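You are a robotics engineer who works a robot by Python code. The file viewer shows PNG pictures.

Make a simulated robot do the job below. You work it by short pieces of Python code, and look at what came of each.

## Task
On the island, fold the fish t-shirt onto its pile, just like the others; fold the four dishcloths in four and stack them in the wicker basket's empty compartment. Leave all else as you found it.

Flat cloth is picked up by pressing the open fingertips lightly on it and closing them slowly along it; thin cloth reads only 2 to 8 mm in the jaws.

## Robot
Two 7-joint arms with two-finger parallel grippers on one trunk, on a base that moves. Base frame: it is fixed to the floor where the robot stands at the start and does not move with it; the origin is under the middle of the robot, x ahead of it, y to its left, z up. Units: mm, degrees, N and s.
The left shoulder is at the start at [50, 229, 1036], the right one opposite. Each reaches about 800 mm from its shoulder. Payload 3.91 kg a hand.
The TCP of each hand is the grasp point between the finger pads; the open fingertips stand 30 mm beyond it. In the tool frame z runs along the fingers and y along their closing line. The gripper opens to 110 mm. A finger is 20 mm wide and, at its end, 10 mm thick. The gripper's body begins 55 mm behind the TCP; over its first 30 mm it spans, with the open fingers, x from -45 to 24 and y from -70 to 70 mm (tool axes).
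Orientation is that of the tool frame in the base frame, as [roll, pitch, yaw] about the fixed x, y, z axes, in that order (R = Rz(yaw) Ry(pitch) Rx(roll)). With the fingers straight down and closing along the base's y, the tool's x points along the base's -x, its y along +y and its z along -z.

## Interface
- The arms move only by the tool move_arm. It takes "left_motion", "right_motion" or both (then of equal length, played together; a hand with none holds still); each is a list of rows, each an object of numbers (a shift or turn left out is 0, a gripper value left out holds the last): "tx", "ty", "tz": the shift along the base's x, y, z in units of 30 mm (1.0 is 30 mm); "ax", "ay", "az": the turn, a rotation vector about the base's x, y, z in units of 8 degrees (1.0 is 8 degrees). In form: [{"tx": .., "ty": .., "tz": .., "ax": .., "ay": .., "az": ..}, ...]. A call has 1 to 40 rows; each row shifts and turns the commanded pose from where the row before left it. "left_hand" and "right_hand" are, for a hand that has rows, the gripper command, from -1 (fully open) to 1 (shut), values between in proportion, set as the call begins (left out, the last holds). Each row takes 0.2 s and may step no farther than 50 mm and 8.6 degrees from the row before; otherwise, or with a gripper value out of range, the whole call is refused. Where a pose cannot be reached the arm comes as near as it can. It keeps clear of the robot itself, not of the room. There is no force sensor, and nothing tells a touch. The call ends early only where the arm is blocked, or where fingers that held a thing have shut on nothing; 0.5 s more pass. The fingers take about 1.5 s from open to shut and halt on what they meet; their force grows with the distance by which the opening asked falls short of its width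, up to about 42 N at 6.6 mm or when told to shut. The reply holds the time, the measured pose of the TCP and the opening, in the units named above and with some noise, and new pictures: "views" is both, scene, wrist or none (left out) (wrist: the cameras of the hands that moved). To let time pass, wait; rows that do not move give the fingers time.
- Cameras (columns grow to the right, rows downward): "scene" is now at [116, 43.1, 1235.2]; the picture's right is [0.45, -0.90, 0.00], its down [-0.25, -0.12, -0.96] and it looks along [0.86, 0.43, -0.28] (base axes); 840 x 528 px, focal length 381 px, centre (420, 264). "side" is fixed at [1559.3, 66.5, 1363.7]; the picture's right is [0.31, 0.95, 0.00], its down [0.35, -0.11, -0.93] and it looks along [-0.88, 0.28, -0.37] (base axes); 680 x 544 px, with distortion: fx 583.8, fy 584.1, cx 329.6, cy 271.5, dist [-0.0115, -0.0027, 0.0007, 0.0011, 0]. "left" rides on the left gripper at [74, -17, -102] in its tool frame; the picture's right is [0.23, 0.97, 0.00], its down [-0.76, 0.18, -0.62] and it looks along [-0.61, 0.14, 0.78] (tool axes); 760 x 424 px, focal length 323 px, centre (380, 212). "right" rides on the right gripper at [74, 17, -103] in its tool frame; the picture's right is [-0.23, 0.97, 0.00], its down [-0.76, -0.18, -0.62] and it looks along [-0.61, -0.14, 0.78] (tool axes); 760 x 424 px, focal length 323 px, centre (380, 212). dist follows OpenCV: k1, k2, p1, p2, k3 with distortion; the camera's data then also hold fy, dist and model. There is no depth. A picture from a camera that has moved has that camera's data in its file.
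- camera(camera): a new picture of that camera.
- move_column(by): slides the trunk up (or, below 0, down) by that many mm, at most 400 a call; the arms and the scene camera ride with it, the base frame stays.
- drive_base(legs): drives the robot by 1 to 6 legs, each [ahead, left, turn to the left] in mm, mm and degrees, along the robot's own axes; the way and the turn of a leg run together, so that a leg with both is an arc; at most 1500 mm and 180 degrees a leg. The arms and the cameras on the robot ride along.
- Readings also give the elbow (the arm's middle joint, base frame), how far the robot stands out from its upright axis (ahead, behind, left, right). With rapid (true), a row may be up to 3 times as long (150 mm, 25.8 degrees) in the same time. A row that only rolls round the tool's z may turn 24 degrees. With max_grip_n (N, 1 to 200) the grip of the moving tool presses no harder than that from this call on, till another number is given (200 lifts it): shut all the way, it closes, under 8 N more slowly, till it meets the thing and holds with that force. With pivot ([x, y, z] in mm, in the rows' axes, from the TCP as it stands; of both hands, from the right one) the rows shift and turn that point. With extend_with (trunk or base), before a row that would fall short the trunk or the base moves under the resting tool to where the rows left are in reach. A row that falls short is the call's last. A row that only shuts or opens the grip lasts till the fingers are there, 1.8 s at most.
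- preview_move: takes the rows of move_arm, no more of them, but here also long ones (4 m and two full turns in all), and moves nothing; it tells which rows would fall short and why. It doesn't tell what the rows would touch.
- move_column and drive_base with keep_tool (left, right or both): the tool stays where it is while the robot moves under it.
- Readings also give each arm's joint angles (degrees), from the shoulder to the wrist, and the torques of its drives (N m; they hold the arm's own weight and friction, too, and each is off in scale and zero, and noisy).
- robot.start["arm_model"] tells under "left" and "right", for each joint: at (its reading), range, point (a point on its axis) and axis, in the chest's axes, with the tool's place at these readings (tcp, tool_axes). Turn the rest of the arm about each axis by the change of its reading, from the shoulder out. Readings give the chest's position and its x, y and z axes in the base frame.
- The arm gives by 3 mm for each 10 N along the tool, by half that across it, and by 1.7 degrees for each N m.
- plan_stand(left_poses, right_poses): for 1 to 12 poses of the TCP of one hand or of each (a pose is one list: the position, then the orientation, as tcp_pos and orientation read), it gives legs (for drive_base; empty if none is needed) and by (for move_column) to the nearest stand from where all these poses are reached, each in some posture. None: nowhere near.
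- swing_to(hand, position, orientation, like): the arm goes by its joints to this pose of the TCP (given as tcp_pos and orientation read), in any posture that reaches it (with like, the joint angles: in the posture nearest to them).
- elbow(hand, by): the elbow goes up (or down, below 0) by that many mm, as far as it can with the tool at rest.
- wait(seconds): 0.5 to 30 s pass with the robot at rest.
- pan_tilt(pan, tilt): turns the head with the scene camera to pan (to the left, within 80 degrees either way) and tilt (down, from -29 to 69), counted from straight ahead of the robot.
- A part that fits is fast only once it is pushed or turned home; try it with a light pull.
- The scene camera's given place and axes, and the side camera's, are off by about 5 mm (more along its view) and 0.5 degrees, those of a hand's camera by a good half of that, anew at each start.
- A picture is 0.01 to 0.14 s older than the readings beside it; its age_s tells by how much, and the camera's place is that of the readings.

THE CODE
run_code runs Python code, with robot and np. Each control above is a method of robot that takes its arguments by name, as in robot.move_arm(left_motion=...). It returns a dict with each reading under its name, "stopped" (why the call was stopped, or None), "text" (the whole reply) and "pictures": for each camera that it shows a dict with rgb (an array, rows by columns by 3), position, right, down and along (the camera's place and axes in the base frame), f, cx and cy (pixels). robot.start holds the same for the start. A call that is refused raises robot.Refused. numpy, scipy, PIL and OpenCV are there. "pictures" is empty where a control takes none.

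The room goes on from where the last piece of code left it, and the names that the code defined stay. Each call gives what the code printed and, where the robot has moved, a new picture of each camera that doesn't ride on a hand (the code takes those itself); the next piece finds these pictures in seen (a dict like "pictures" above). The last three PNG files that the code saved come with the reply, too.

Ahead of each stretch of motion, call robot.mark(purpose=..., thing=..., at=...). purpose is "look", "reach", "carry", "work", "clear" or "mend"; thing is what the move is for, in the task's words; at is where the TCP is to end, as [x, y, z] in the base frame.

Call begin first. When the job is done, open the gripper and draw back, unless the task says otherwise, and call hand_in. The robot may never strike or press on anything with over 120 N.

Request:
begin()

```text
The code runs in /workdir/runs/start0.
clock: 0.0
left_tcp_pos: [328.3, 252.5, 1121.7]
left_orientation: [-179.8, 0.0, 179.7]
left_width: 110.0
left_joint angles: [-9.6, 134.1, 42.8, 107.6, 140.5, -97.7, 42.1]
left_joint torques: [5.88, 4.83, 3.9, -3.79, 0.04, 0.0, 0.02]
left_elbow: [102.1, 442.1, 1256.1]
right_tcp_pos: [340.3, -76.4, 1182.1]
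right_orientation: [-179.9, -0.4, -179.6]
right_width: 110.0
right_joint angles: [155.0, 20.6, -112.6, 86.8, -31.1, 100.6, -121.4]
right_joint torques: [8.18, 0.81, 3.25, -4.95, -0.07, -0.03, -0.03]
right_elbow: [182.1, -321.0, 1302.0]
trunk travel left (down, up): [-256.0, 247.0]
robot x, y, heading: [-2.1, 0.7, 0.1]
stands out: [390.0, 300.0, 520.0, 390.0]
chest position: [-0.1, 0.2, 1035.8]
chest axes: [[1.0, 0.0, 0.0], [0.0, 1.0, 0.0], [0.0, 0.0, 1.0]]
head pan, tilt: [26.4, 16.1]
at 0 s; pictures: scene, side
```

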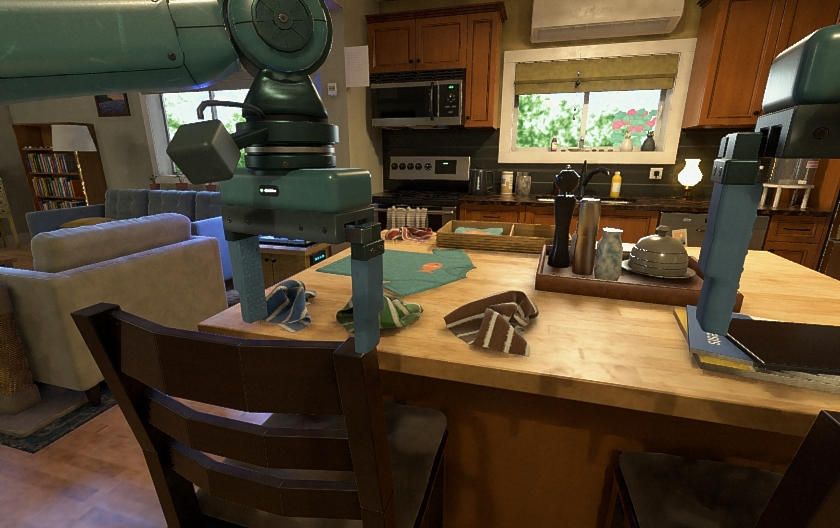

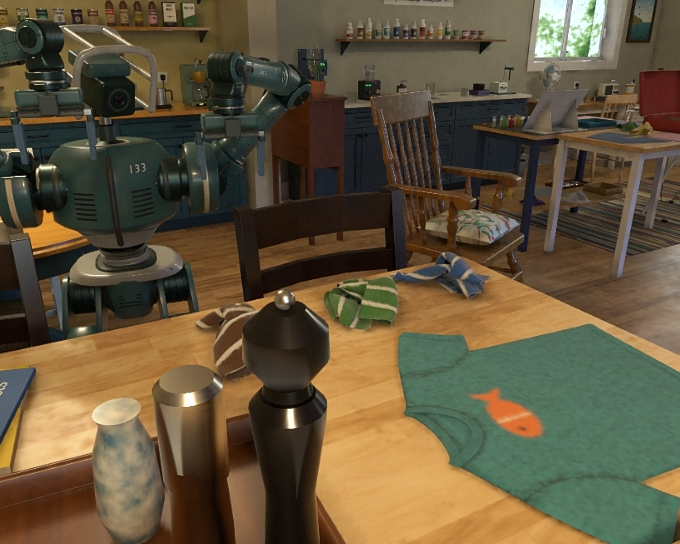

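```python
import json
print({k:(v if k not in('pictures','text') else None) for k,v in robot.start.items()})
for k,v in robot.start['pictures'].items():
    print(k,{a:(b if a!='rgb' else b.shape) for a,b in v.items()})
from PIL import Image
p=robot.start['pictures']['scene']
im=Image.fromarray(p['rgb']).crop((190,170,610,380)).resize((1680,840),Image.LANCZOS);im.save('a.png')
for c in ['left','right']:
    r=robot.camera(camera=c)
    Image.fromarray(r['pictures'][c]['rgb']).save(c+'.png')
```

```text
{'stopped': None, 'text': None, 'clock': 0.0, 'left_tcp_pos': [328.3, 252.5, 1121.7], 'left_orientation': [-179.8, 0.0, 179.7], 'left_width': 110.0, 'left_joint angles': [-9.6, 134.1, 42.8, 107.6, 140.5, -97.7, 42.1], 'left_joint torques': [5.88, 4.83, 3.9, -3.79, 0.04, 0.0, 0.02], 'left_elbow': [102.1, 442.1, 1256.1], 'right_tcp_pos': [340.3, -76.4, 1182.1], 'right_orientation': [-179.9, -0.4, -179.6], 'right_width': 110.0, 'right_joint angles': [155.0, 20.6, -112.6, 86.8, -31.1, 100.6, -121.4], 'right_joint torques': [8.18, 0.81, 3.25, -4.95, -0.07, -0.03, -0.03], 'right_elbow': [182.1, -321.0, 1302.0], 'trunk travel left (down, up)': [-256.0, 247.0], 'robot x, y, heading': [-2.1, 0.7, 0.1], 'stands out': [390.0, 300.0, 520.0, 390.0], 'chest position': [-0.1, 0.2, 1035.8], 'chest axes': [[1.0, 0.0, 0.0], [0.0, 1.0, 0.0], [0.0, 0.0, 1.0]], 'head pan, tilt': [26.4, 16.1], 'pictures': None, 'arm_model': {'left': {'at': [-9.55, 134.07, 42.81, 107.56, 140.46, -97.73, 42.1], 'range': [[-66.0, 170.0], [-23.0, 147.0], [-147.0, 147.0], [2.0, 144.0], [-164.0, 164.0], [-115.0, 115.0], [-172.0, 172.0]], 'point': [[50.0, 164.6, 0.0], [50.0, 229.0, 0.0], [60.7, 295.8, 63.8], [101.9, 442.3, 219.8], [179.2, 389.0, 248.1], [328.6, 252.9, 275.9], [328.5, 252.7, 220.9]], 'axis': [[0.0, -1.0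, 0.0], [0.9861, 0.0, -0.166], [-0.1154, -0.7185, -0.6859], [0.5827, 0.5103, -0.6325], [-0.7321, 0.6674, -0.136], [-0.6739, -0.7388, 0.0024], [0.0005, 0.0028, 1.0]], 'slides': [False, False, False, False, False, False, False], 'tcp': [328.5, 252.4, 85.9], 'tool_axes': [[-1.0, 0.0047, 0.0005], [0.0047, 1.0, -0.0028], [-0.0005, -0.0028, -1.0]]}, 'right': {'at': [155.04, 20.6, -112.64, 86.76, -31.07, 100.62, -121.38], 'range': [[-66.0, 170.0], [-23.0, 147.0], [-147.0, 147.0], [2.0, 144.0], [-164.0, 164.0], [-115.0, 115.0], [-172.0, 172.0]], 'point': [[50.0, -164.6, 0.0], [50.0, -229.0, 0.0], [86.7, -261.7, 78.9], [182.2, -320.8, 265.7], [238.2, -247.9, 299.8], [341.8, -76.0, 336.4], [341.4, -76.1, 281.4]], 'axis': [[0.0, -1.0, 0.0], [0.9066, 0.0, -0.422], [0.395, -0.3519, 0.8486], [-0.7796, 0.3603, 0.5123], [0.5076, 0.8427, 0.1797], [-0.8571, 0.5151, 0.0054], [-0.007, -0.0012, -1.0]], 'slides': [False, False, False, False, False, False, False], 'tcp': [340.4, -76.2, 146.4], 'tool_axes': [[-1.0, -0.0065, 0.007], [-0.0065, 1.0, -0.0011], [-0.007, -0.0012, -1.0]]}}}
scene {'position': array([ 116. ,   43.1, 1235.2]), 'right': array([ 0.4453, -0.8954,  0.    ]), 'down': array([-0.248 , -0.1234, -0.9609]), 'along': array([ 0.8603,  0.4279, -0.277 ]), 'f': 381.2, 'cx': 420.0, 'cy': 264.0, 'age_s': 0.034, 'rgb': (528, 840, 3)}
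right {'position': array([ 267.3,  -60. , 1285.9]), 'right': array([ 0.2204,  0.9754, -0.0026]), 'down': array([ 0.7667, -0.1716,  0.6186]), 'along': array([ 0.603 , -0.1384, -0.7857]), 'f': 322.6, 'cx': 380.0, 'cy': 212.0, 'age_s': 0.032, 'rgb': (424, 760, 3)}
left {'position': array([ 254.2,  235. , 1224. ]), 'right': array([-0.223 ,  0.9748, -0.003 ]), 'down': array([0.762 , 0.1762, 0.6231]), 'along': array([ 0.6079,  0.1368, -0.7821]), 'f': 322.6, 'cx': 380.0, 'cy': 212.0, 'age_s': 0.035, 'rgb': (424, 760, 3)}
side {'position': array([1559.3,   66.5, 1363.7]), 'right': array([0.3057, 0.9521, 0.    ]), 'down': array([ 0.3518, -0.113 , -0.9292]), 'along': array([-0.8847,  0.2841, -0.3695]), 'f': 583.8, 'cx': 329.6, 'cy': 271.5, 'fy': 584.1, 'dist': array([-0.0115, -0.0027,  0.0007,  0.0011,  0.    ]), 'model': 'radial', 'age_s': 0.037, 'rgb': (544, 680, 3)}
at 0 s; pictures: a.png, left.png, right.png
```

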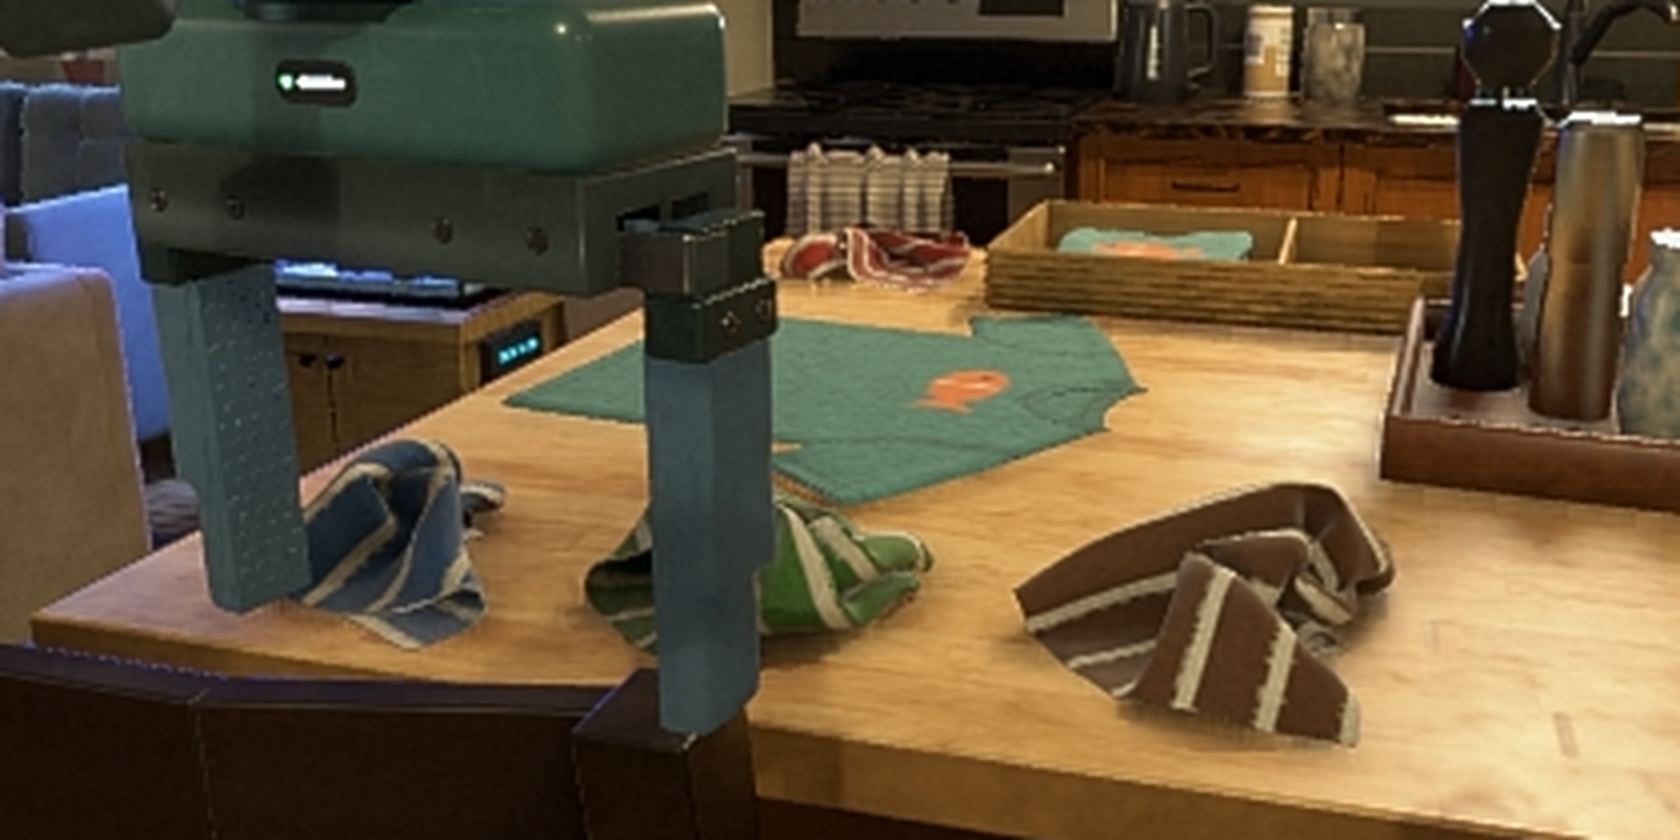

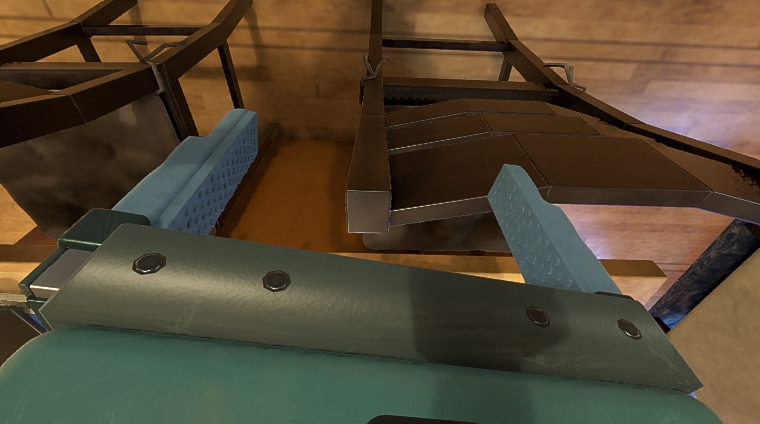

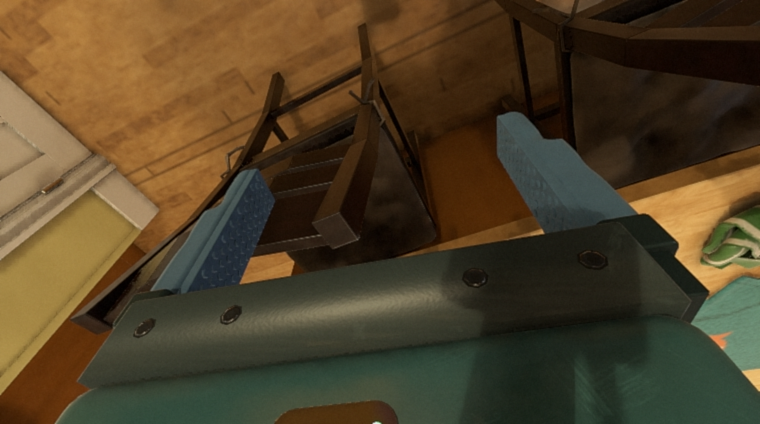

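```python
import cv2
from scipy.spatial.transform import Rotation as Rot
def ray(c,u,v):
    fy=c.get('fy',c['f'])
    if 'dist' in c and c['dist'] is not None:
        K=np.array([[c['f'],0,c['cx']],[0,fy,c['cy']],[0,0,1]])
        x,y=cv2.undistortPoints(np.array([[[u,v]]],float),K,np.array(c['dist'],float))[0,0]
    else: x,y=(u-c['cx'])/c['f'],(v-c['cy'])/fy
    d=np.array(c['along'])+x*np.array(c['right'])+y*np.array(c['down'])
    return np.array(c['position'],float),d/np.linalg.norm(d)
def onz(c,u,v,z):
    o,d=ray(c,u,v); return o+d*(z-o[2])/d[2]
def tri(*obs):
    A=np.zeros((3,3));b=np.zeros(3);rs=[]
    for c,u,v in obs:
        o,d=ray(c,u,v);M=np.eye(3)-np.outer(d,d);A+=M;b+=M@o;rs.append((o,M))
    p=np.linalg.solve(A,b)
    return p.round(1),[round(float(np.linalg.norm(M@(p-o))),1) for o,M in rs]
def proj(c,P):
    P=np.atleast_2d(P)-np.array(c['position'])
    z=P@np.array(c['along']);x=P@np.array(c['right'])/z;y=P@np.array(c['down'])/z
    if 'dist' in c and c['dist'] is not None:
        k1,k2,p1,p2,k3=c['dist'];r2=x*x+y*y;s=1+k1*r2+k2*r2**2+k3*r2**3
        x,y=x*s+2*p1*x*y+p2*(r2+2*x*x),y*s+p1*(r2+2*y*y)+2*p2*x*y
    return np.stack([c['cx']+c['f']*x,c['cy']+c.get('fy',c['f'])*y],1),z
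def crop(c,box,s,name):
    im=Image.fromarray(c['rgb']).crop(box);im=im.resize((int(im.width*s),int(im.height*s)),Image.LANCZOS);im.save(name)
def ortho(c,x0,x1,y0,y1,z,s=1.5,name=None,grid=50):
    # picture: up=+x, left=+y
    W=int((y1-y0)*s);H=int((x1-x0)*s)
    yy=y1-(np.arange(W)+.5)/s;xx=x1-(np.arange(H)+.5)/s
    Y,X=np.meshgrid(yy,xx)
    uv,d=proj(c,np.stack([X.ravel(),Y.ravel(),np.full(X.size,z)],1))
    uv[d<=0]=-100
    im=cv2.remap(c['rgb'],uv[:,0].reshape(H,W).astype('f4'),uv[:,1].reshape(H,W).astype('f4'),cv2.INTER_CUBIC)
    if grid:
        ov=im.copy()
        for x in range(int(np.ceil(x0/grid))*grid,int(x1)+1,grid):
            r=int((x1-x)*s);cv2.line(ov,(0,r),(W,r),(255,255,255),1)
        for y in range(int(np.ceil(y0/grid))*grid,int(y1)+1,grid):
            r=int((y1-y)*s);cv2.line(ov,(r,0),(r,H),(255,255,255),1)
        im=cv2.addWeighted(im,.75,ov,.25,0)
        for x in range(int(np.ceil(x0/grid))*grid,int(x1)+1,grid):
            cv2.putText(im,str(x),(2,int((x1-x)*s)-2),0,.42,(255,255,0),1,cv2.LINE_AA)
        for y in range(int(np.ceil(y0/grid))*grid,int(y1)+1,grid):
            cv2.putText(im,str(y),(int((y1-y)*s)+2,12),0,.42,(0,255,255),1,cv2.LINE_AA)
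    if name: Image.fromarray(im).save(name)
    return im
S0=robot.start['pictures']['scene'];D0=robot.start['pictures']['side']
for a,b in [((316,270.5),(590,324)),((400,296),(400,333.5)),((467,277),(404,414)),((476,267.5),(449,463)),((382,285),(465,335)),((431,267),(515,418)),((528,356),(195,322))]:
    print(tri((S0,*a),(D0,*b)))
crop(D0,(180,230,680,544),3,'a.png')
```

```text
(array([874.6, 734.7, 931.6]), [0.8, 0.8])
(array([803.2, 430.6, 930.7]), [4.9, 4.9])
(array([1002.9,  346.2,  929.9]), [4.1, 4.1])
(array([1101. ,  355.4,  928.5]), [3.2, 3.2])
(array([853.3, 513.6, 933.6]), [2.2, 2.2])
(array([1052. ,  472.6,  928.1]), [2.0, 2.0])
(array([667.8, 124.1, 931.2]), [5.1, 5.1])
at 0 s; pictures: a.png
```

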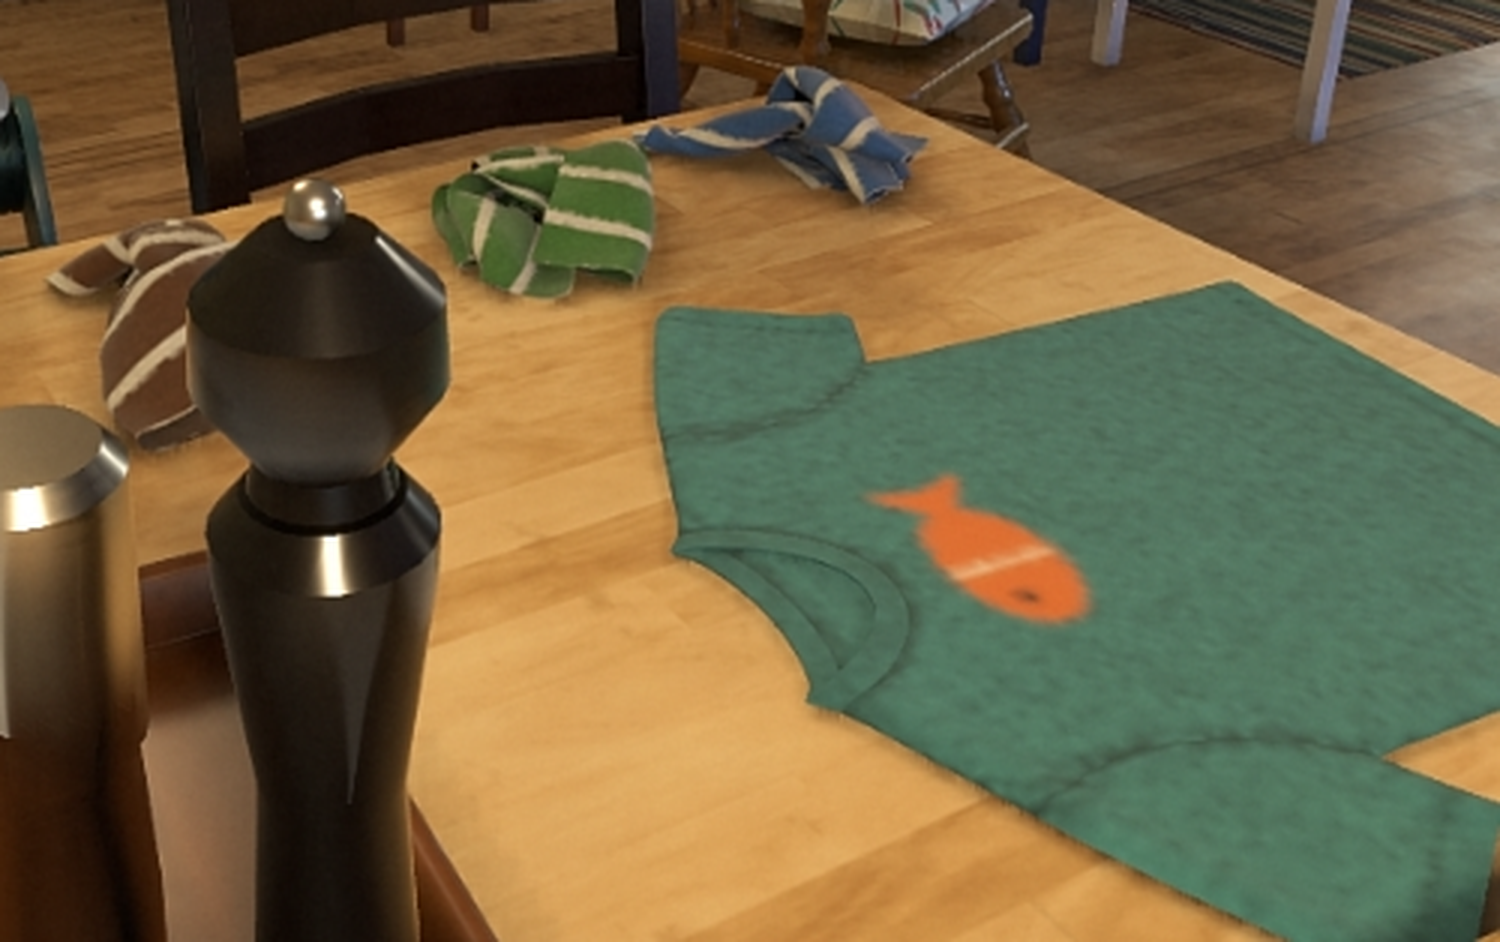

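```python
ortho(S0,450,1900,-400,1000,926,0.8,'a.png',100)
ortho(D0,450,1400,-200,1000,926,1,'b.png',100)
for n,uv in dict(corner=(198,325),bl=(437,247),br=(560,250),red=(408,237),farc=(385,231),tray=(536,289),tray2=(741,311)).items():
    print(n,onz(S0,*uv,926).round())
```

```text
corner [519. 710. 926.]
bl [1293.  563.  926.]
br [1437.  176.  926.]
red [1394.  731.  926.]
farc [1457.  874.  926.]
tray [1007.  177.  926.]
tray2 [1058. -224.  926.]
at 0 s; pictures: a.png, b.png
```

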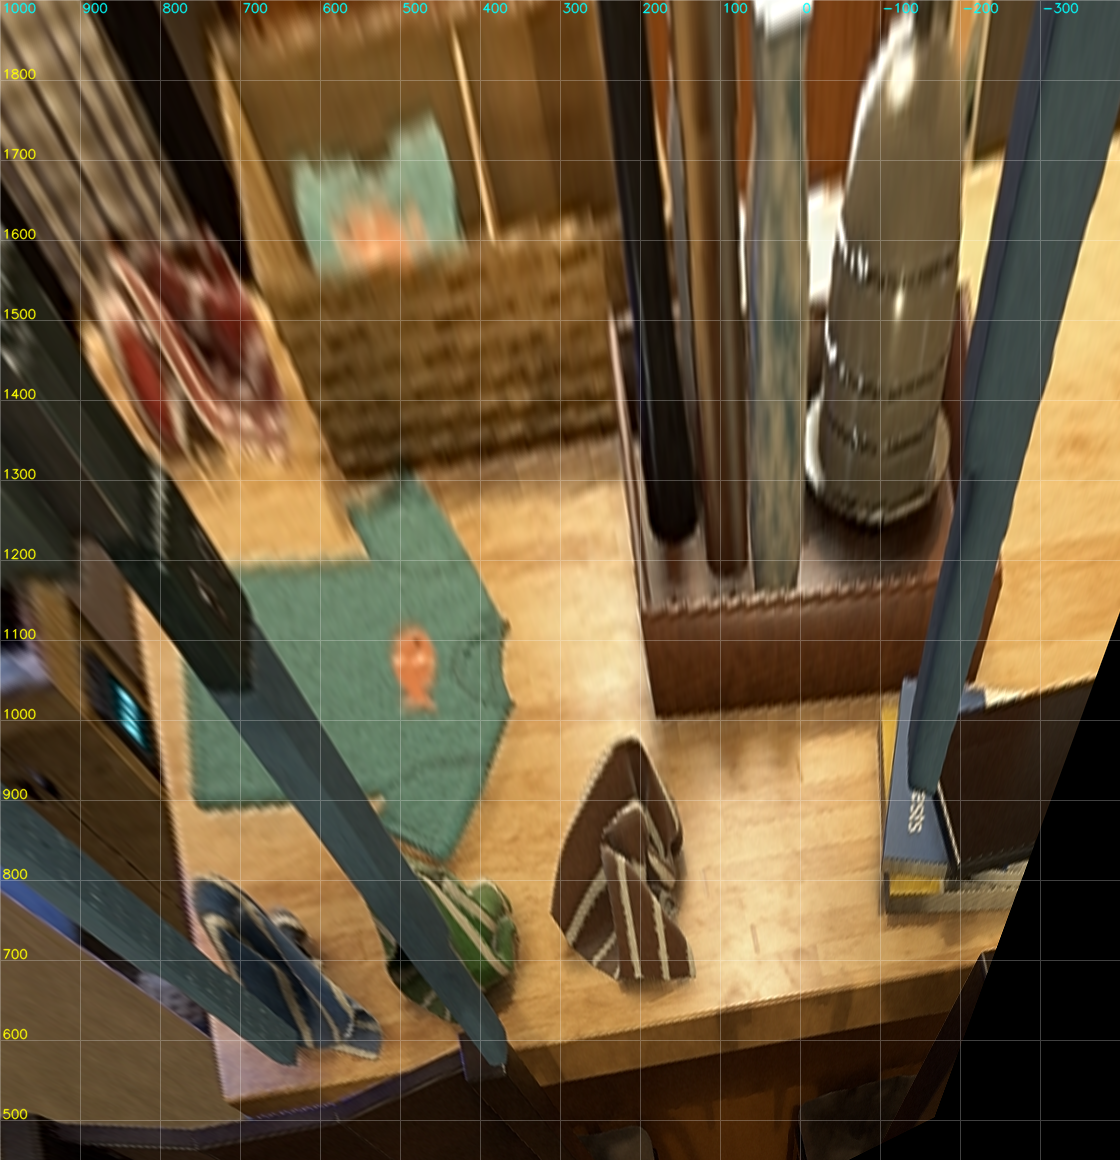

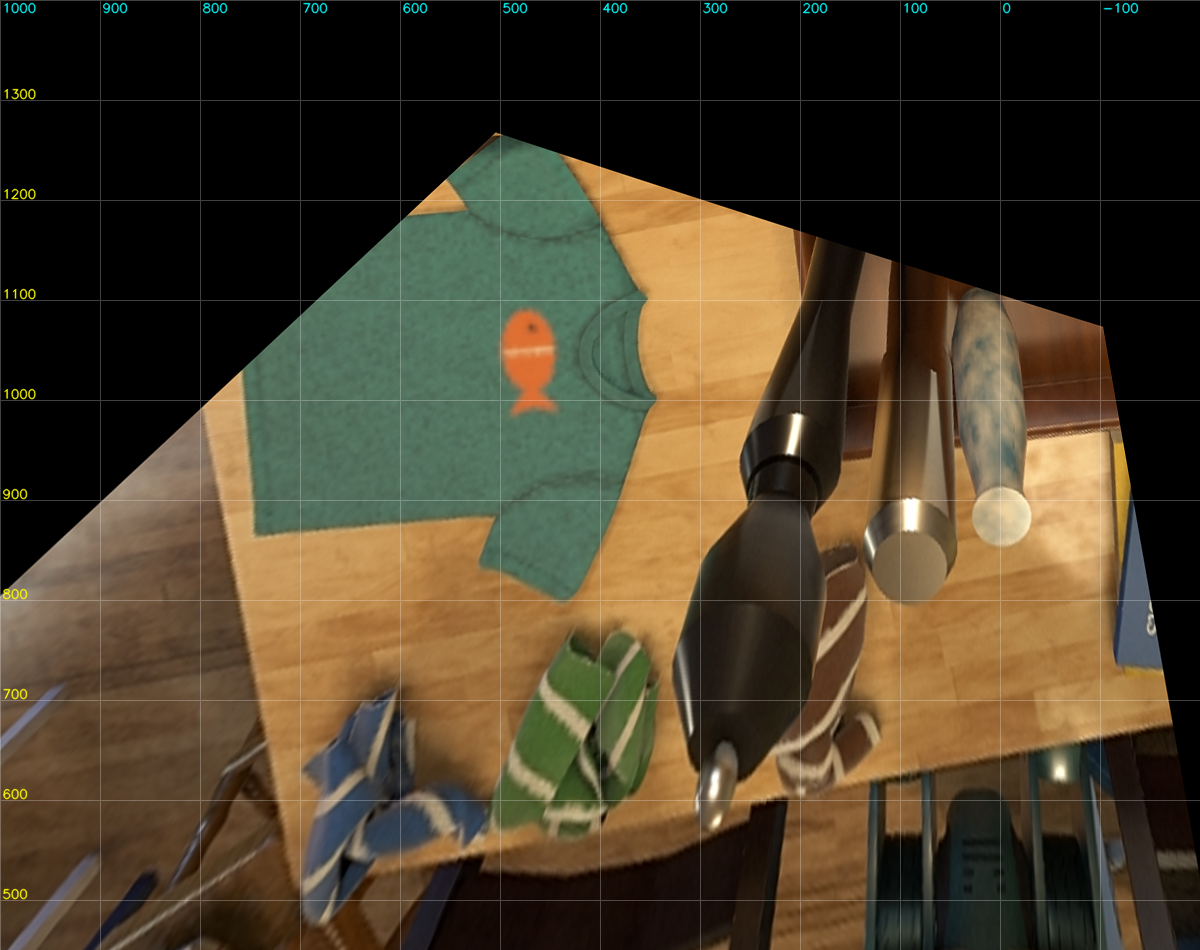

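```python
for n,uv in dict(sofa=(95,405),rug=(45,450),rug2=(108,403),rug3=(0,440)).items():
    print(n,onz(S0,*uv,0).round())
for n,uv in dict(rock=(522,283),rock2=(445,275),tableleg=(615,277),tl2=(548,252),cab=(312,247)).items():
    print(n,onz(D0,*uv,0).round())
print(tri((S0,98,306),(D0,400,190)),tri((S0,357,345),(D0,240,209)))
robot.mark(purpose='look',thing='floor on the way to the end of the island',at=[328,252,1122])
r=robot.pan_tilt(pan=72,tilt=40)
S1=r['pictures']['scene']
```

```text
sofa [ 876. 2281.    0.]
rug [ 615. 2111.    0.]
rug2 [ 914. 2240.    0.]
rug3 [ 553. 2370.   -0.]
rock [-1174.  2162.     0.]
rock2 [-1430.  1781.     0.]
tableleg [-1080.  2768.     0.]
tl2 [-1593.  2663.     0.]
cab [-2190.  1140.     0.]
(array([ 345. ,  628.6, 1041.3]), [2.3, 2.3]) (array([ 399.5,  250.4, 1045.3]), [6.4, 6.4])
at 2 s; pictures: scene, side
```

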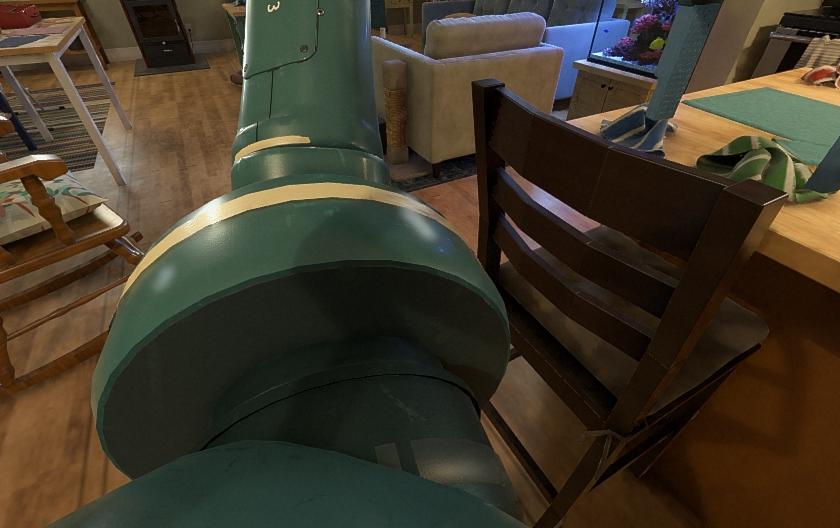

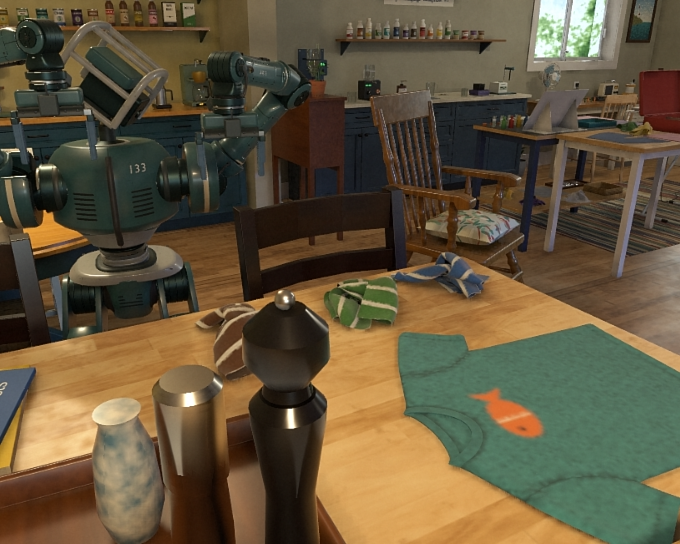

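```python
print({a:b for a,b in S1.items() if a!='rgb'})
for n,uv in dict(rock=(140,236),rock2=(103,335),rock3=(0,392),sofa=(437,178),post=(410,182),aq=(570,120),tleg=(122,185)).items():
    print(n,onz(S1,*uv,0).round(),onz(S1,*uv,100).round())
print(tri((S1,131,225),(D0,526,236)))
print(tri((S1,487,83),(S0,95,308),(D0,397,190)))
ortho(S1,-1500,2200,-200,3200,0,0.3,'a.png',500)
```

```text
{'position': array([  56.4,   83.4, 1196. ]), 'right': array([ 0.9513, -0.3082,  0.    ]), 'down': array([-0.1984, -0.6122, -0.7654]), 'along': array([ 0.2359,  0.7281, -0.6435]), 'f': 381.2, 'cx': 420.0, 'cy': 264.0, 'age_s': 0.037}
rock [-857. 2119.    0.] [-780. 1949.  100.]
rock2 [-845. 1408.    0.] [-769. 1297.  100.]
rock3 [-1111.  1228.     0.] [-1013.  1133.   100.]
sofa [ 877. 2249.    0.] [ 808. 2068.  100.]
post [ 690. 2251.    0.] [ 637. 2070.  100.]
aq [2369. 2912.    0.] [2176. 2675.  100.]
tleg [-1095.  2787.     0.] [-998. 2561.  100.]
(array([-649.1, 1695.3,  419.3]), [98.8, 98.8])
(array([ 337.7,  624.7, 1039.9]), [2.4, 3.9, 2.4])
at 2 s; pictures: a.png
```

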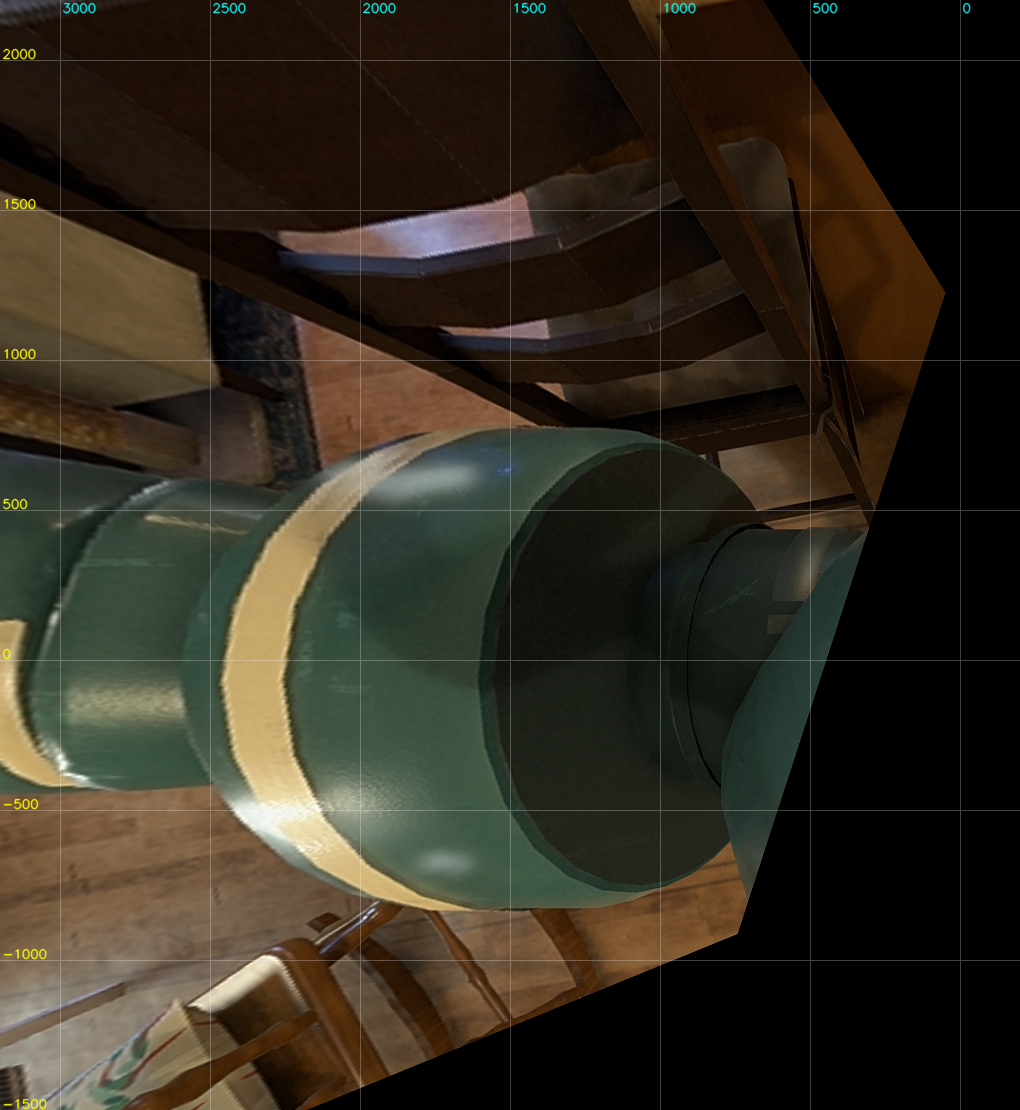

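```python
LOG=[]
def show(r,keys=('left_tcp_pos','left_orientation','left_width','right_tcp_pos','right_orientation','right_width','robot x, y, heading','chest position','stopped','clock')):
    print('; '.join(f"{k}={r.get(k)}" for k in keys))
ST=robot.start
def upd(r):
    global ST
    if 'left_tcp_pos' in r: ST=r
    return r
def leg(p0,p1):
    th=np.radians(p1[2]-p0[2]);h=np.radians(p0[2])+th/2
    d=np.array(p1[:2],float)-np.array(p0[:2],float)
    v=np.array([np.cos(h)*d[0]+np.sin(h)*d[1],-np.sin(h)*d[0]+np.cos(h)*d[1]])
    if abs(th)>1e-6: v*=(th/2)/np.sin(th/2)
    return [float(v[0]),float(v[1]),float(np.degrees(th))]
robot.mark(purpose='reach',thing='fish t-shirt',at=[290,1050,1320])
r=upd(robot.move_column(by=200));show(r)
L=leg(r['robot x, y, heading'],(-110,900,-15));print(L)
r=upd(robot.drive_base(legs=[L]));print(r['text'])
S2=r['pictures']['scene']
```

```text
left_tcp_pos=[328.8, 252.3, 1321.1]; left_orientation=[-179.8, -0.1, 179.8]; left_width=110.0; right_tcp_pos=[340.6, -76.6, 1381.2]; right_orientation=[-179.9, -0.4, -179.6]; right_width=110.0; robot x, y, heading=[-2.1, 0.7, 0.1]; chest position=[0.0, -0.0, 1236.3]; stopped=None; clock=4.5
[-224.24162733332153, 880.2633083235319, -15.1]
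clock: 12.7
left_tcp_pos: [274.8, 1055.6, 1321.8]
left_orientation: [-179.8, 0.0, 164.6]
left_width: 110.0
left_joint angles: [-9.6, 134.0, 42.9, 107.6, 140.4, -97.8, 42.1]
left_joint torques: [5.74, 4.82, 3.87, -3.82, 0.04, -0.01, 0.01]
left_elbow: [106.1, 1298.1, 1455.8]
right_tcp_pos: [200.2, 735.1, 1382.0]
right_orientation: [-179.9, -0.4, 165.2]
right_width: 110.0
right_joint angles: [155.0, 20.7, -112.6, 86.9, -31.1, 100.6, -121.3]
right_joint torques: [8.07, 1.03, 3.19, -5.03, -0.09, -0.01, -0.04]
right_elbow: [-16.0, 540.0, 1502.0]
trunk travel left (down, up): [-456.0, 47.0]
robot x, y, heading: [-107.8, 896.9, -15.0]
stands out: [390.0, 300.0, 520.0, 390.0]
chest position: [-108.2, 897.7, 1236.0]
chest axes: [[0.9653, -0.2611, 0.0001], [0.2611, 0.9653, -0.0002], [-0.0001, 0.0002, 1.0]]
head pan, tilt: [72.1, 40.1]
at 13 s; pictures: scene, side
```

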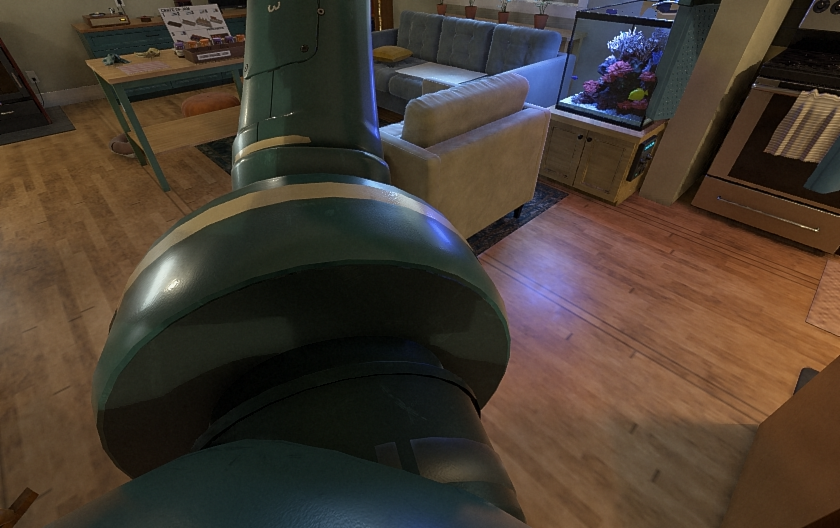

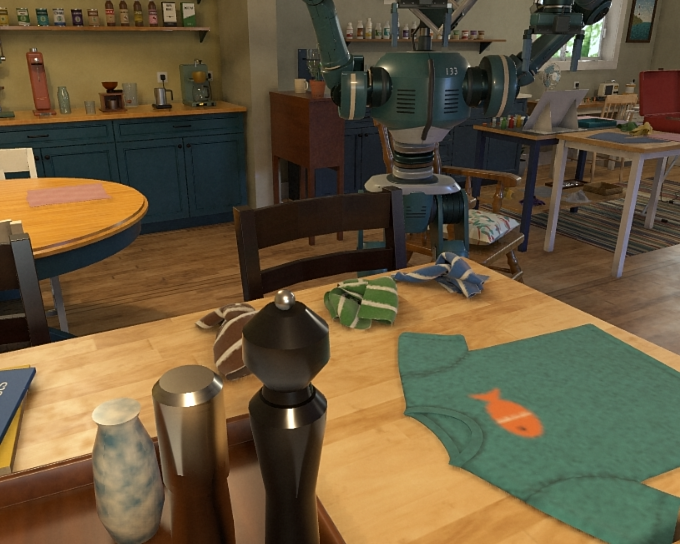

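```python
robot.mark(purpose='reach',thing='fish t-shirt',at=[1230,900,1320])
r=upd(robot.pan_tilt(pan=0,tilt=48))
S3=r['pictures']['scene'];Image.fromarray(S3['rgb']).save('a.png')
L=leg(r['robot x, y, heading'],(935,1185,-79.5));print(L)
r=upd(robot.drive_base(legs=[L]));print(r['text'])
S4=r['pictures']['scene']
```

```text
[523.5033207641055, 1014.0157998378163, -64.5]
clock: 23.7
left_tcp_pos: [1216.9, 889.7, 1321.7]
left_orientation: [-179.8, 0.0, 98.7]
left_width: 110.0
left_joint angles: [-9.6, 134.0, 42.9, 107.6, 140.4, -97.8, 42.1]
left_joint torques: [5.97, 4.7, 4.0, -3.73, 0.03, 0.01, 0.01]
left_elbow: [1369.2, 1143.0, 1456.3]
right_tcp_pos: [893.9, 826.8, 1382.1]
right_orientation: [-179.9, -0.4, 99.3]
right_width: 110.0
right_joint angles: [155.0, 20.7, -112.6, 86.9, -31.1, 100.6, -121.3]
right_joint torques: [8.16, 0.92, 2.91, -5.04, -0.08, -0.04, -0.04]
right_elbow: [627.1, 944.9, 1502.0]
trunk travel left (down, up): [-456.0, 47.0]
robot x, y, heading: [915.1, 1177.9, -81.0]
stands out: [390.0, 300.0, 520.0, 390.0]
chest position: [916.3, 1175.1, 1236.2]
chest axes: [[0.1559, -0.9878, 0.0003], [0.9878, 0.1559, -0.0003], [0.0002, 0.0003, 1.0]]
head pan, tilt: [0.0, 48.0]
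cut short: leg 1
at 24 s; pictures: scene, side, a.png
```

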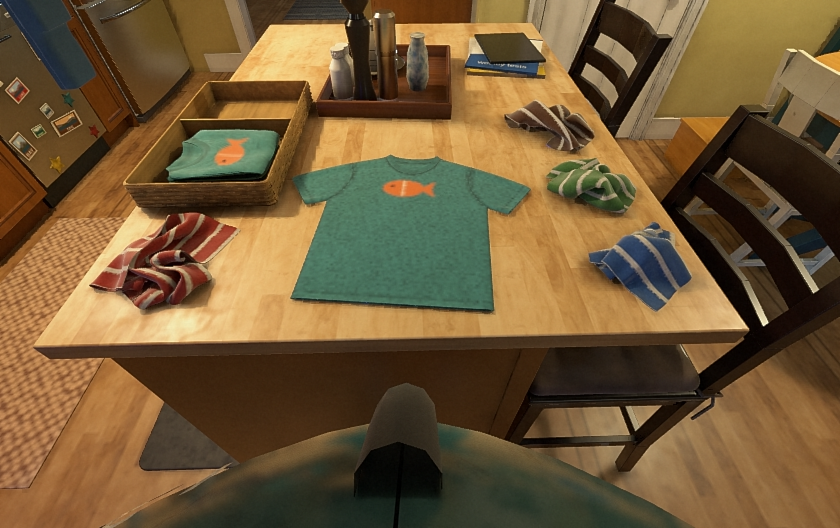

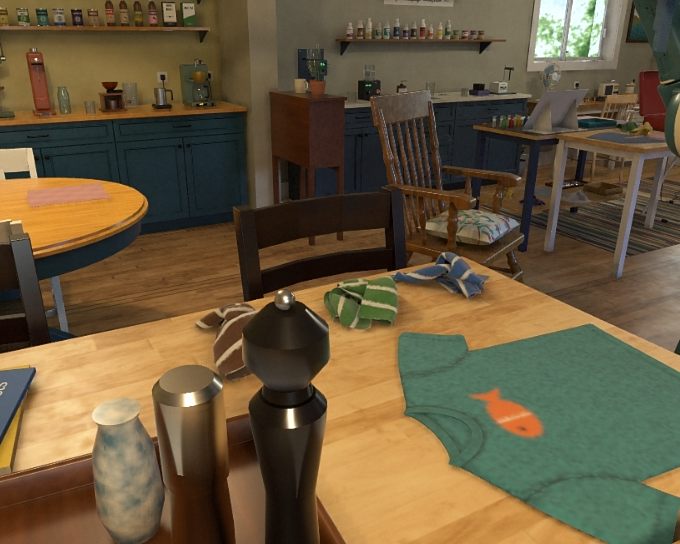

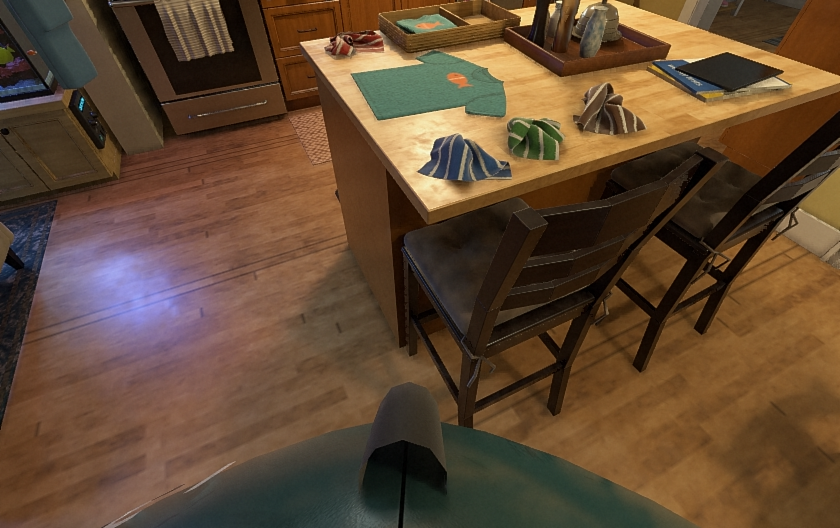

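```python
print({k:v for k,v in r.items() if k not in('pictures','text') and 'left' not in k and 'right' not in k})
print({a:b for a,b in S4.items() if a!='rgb'})
for a,b in [((494,310),(590,324)),((530,188),(400,333.5)),((436,156.5),(404,414)),((391,155),(449,463)),((507,214),(465,335))]:
    print(tri((S4,*a),(D0,*b)))
print('corners',tri((S4,749,328),(S3,429,211),(S0,198,325)),tri((S4,34,346),(S3,300,42)))
print('cab', onz(S3,400,347,0).round(),onz(S3,348,240,0).round())
crop(S4,(110,60,350,230),6,'a.png')
crop(S3,(300,0,560,130),6,'b.png')
```

```text
{'stopped': None, 'clock': 23.7, 'robot x, y, heading': [915.1, 1177.9, -81.0], 'stands out': [390.0, 300.0, 520.0, 390.0], 'chest position': [916.3, 1175.1, 1236.2], 'chest axes': [[0.1559, -0.9878, 0.0003], [0.9878, 0.1559, -0.0003], [0.0002, 0.0003, 1.0]], 'head pan, tilt': [0.0, 48.0], 'cut short': 'leg 1'}
{'position': array([ 933.5, 1065.9, 1384.6]), 'right': array([-9.878e-01, -1.555e-01,  3.000e-04]), 'down': array([-0.1157,  0.734 , -0.6692]), 'along': array([ 0.1039, -0.6611, -0.7431]), 'f': 381.2, 'cx': 420.0, 'cy': 264.0, 'age_s': 0.014}
(array([876.7, 733.5, 931.3]), [1.0, 1.0])
(array([813. , 424.9, 929.3]), [3.2, 3.2])
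(array([1009.7,  342.3,  928.8]), [3.3, 3.3])
(array([1107.1,  352.1,  928.6]), [3.1, 3.1])
(array([857.3, 515.7, 933.8]), [4.0, 4.0])
corners (array([520.3, 708.5, 926.1]), [3.2, 1.6, 2.1]) (array([1492.3,  888. ,  924.2]), [1.4, 1.4])
cab [782. 741.   0.] [1460.  859.    0.]
at 24 s; pictures: a.png, b.png
```

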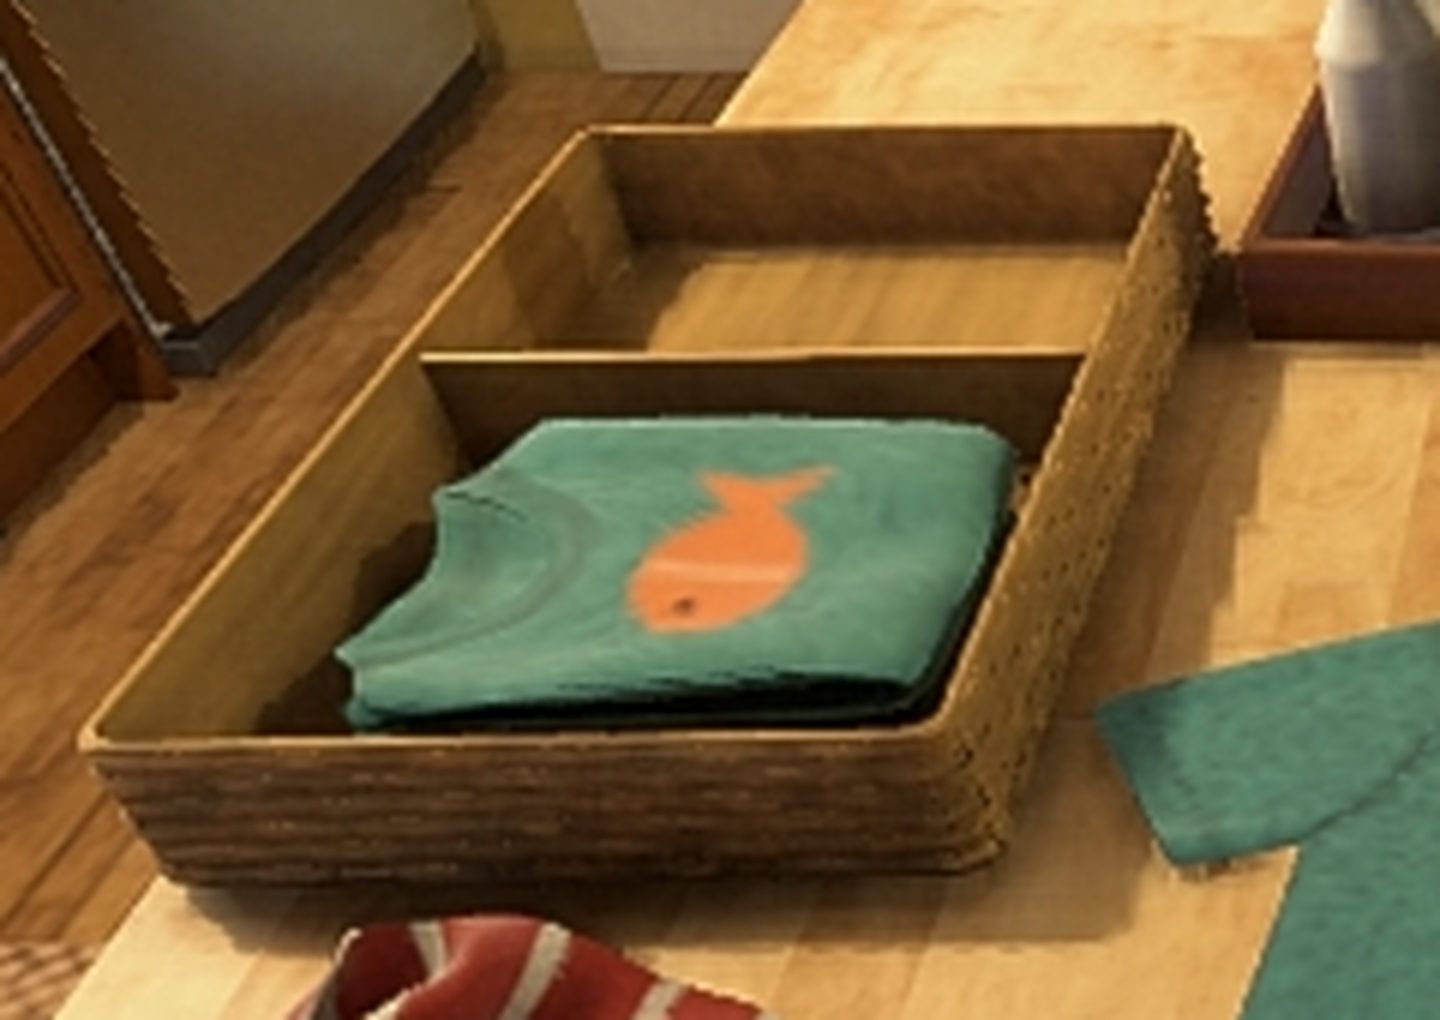

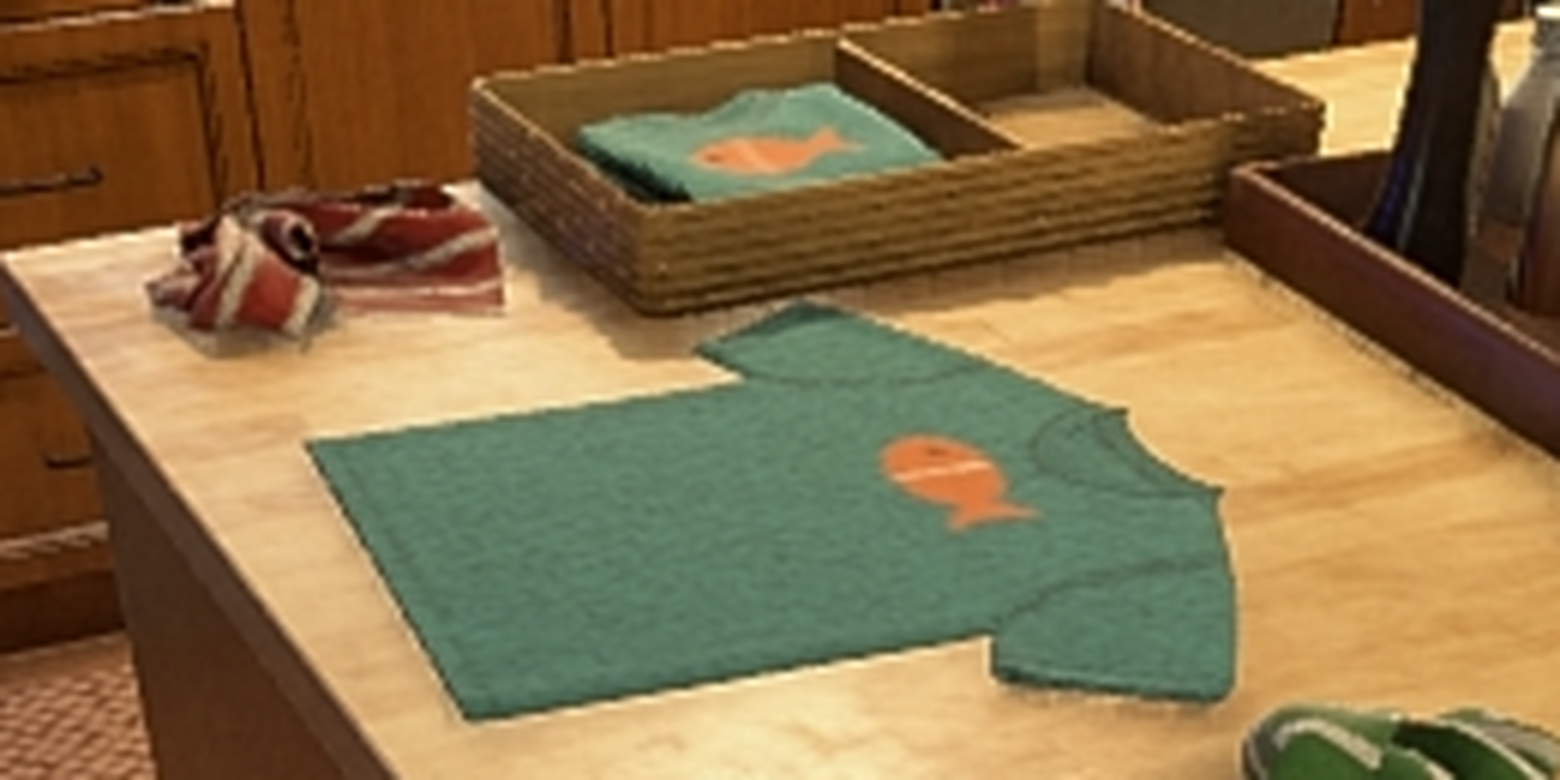

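```python
HW=-79.54
RW=Rot.from_euler('z',HW,degrees=True).as_matrix();OW=np.array([1006,798,0.])
def w2b(p): return RW@np.array(p,float)+OW
def b2w(p): return RW.T@(np.array(p,float)-OW)
def cw(c):
    c=dict(c);c['position']=b2w(c['position'])
    for k in('right','down','along'): c[k]=RW.T@np.array(c[k])
    return c
s4=cw(S4);s3=cw(S3);d0=cw(D0);s0=cw(S0)
print('robot',b2w([915.1,1177.9,0]),s4['position'])
ortho(s4,-50,900,-560,560,927,1.3,'a.png',50)
def z6(x,y):return (110+x/6,60+y/6)
def z3(x,y):return (300+x/6,y/6)
for n,a,b in [('rim near-left',(85,738),(475,82)),('rim near-right',(935,728),(645,210)),('rim far-left',(585,130),(1110,0)),('rim far-right',(1180,128),(1322,103)),('div left',(422,357),(840,42)),('div right',(1085,355),(1020,150)),('eye',(685,605),(712,160)),('tail1',(835,468),(858,148)),('tail2',(703,473),(828,127)),('collar1',(437,492),(755,90)),('collar2',(337,655),(645,120))]:
    print(n,tri((s4,*z6(*a)),(s3,*z3(*b))))
```

```text
robot [-390.08958861  -20.41893382    0.        ] [-276.61031434  -22.65819945 1384.6       ]
rim near-left (array([290.3, 483. , 979.1]), [2.6, 2.6])
rim near-right (array([286.9, 234.1, 980.8]), [2.4, 2.4])
rim far-left (array([733.4, 492.9, 971.5]), [1.6, 1.6])
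rim far-right (array([714.4, 236.5, 977.8]), [1.3, 1.3])
div left (array([530.6, 481.4, 973.4]), [2.3, 2.3])
div right (array([513. , 235.4, 980. ]), [2.2, 2.2])
eye (array([376.5, 340.7, 965.5]), [3.1, 3.1])
tail1 (array([454.2, 312.2, 969.2]), [3.1, 3.1])
tail2 (array([459.9, 360.6, 965.9]), [2.1, 2.1])
collar1 (array([458.2, 453.7, 961.8]), [1.4, 1.4])
collar2 (array([389. , 467.5, 947.1]), [2.6, 2.6])
at 24 s; pictures: a.png
```

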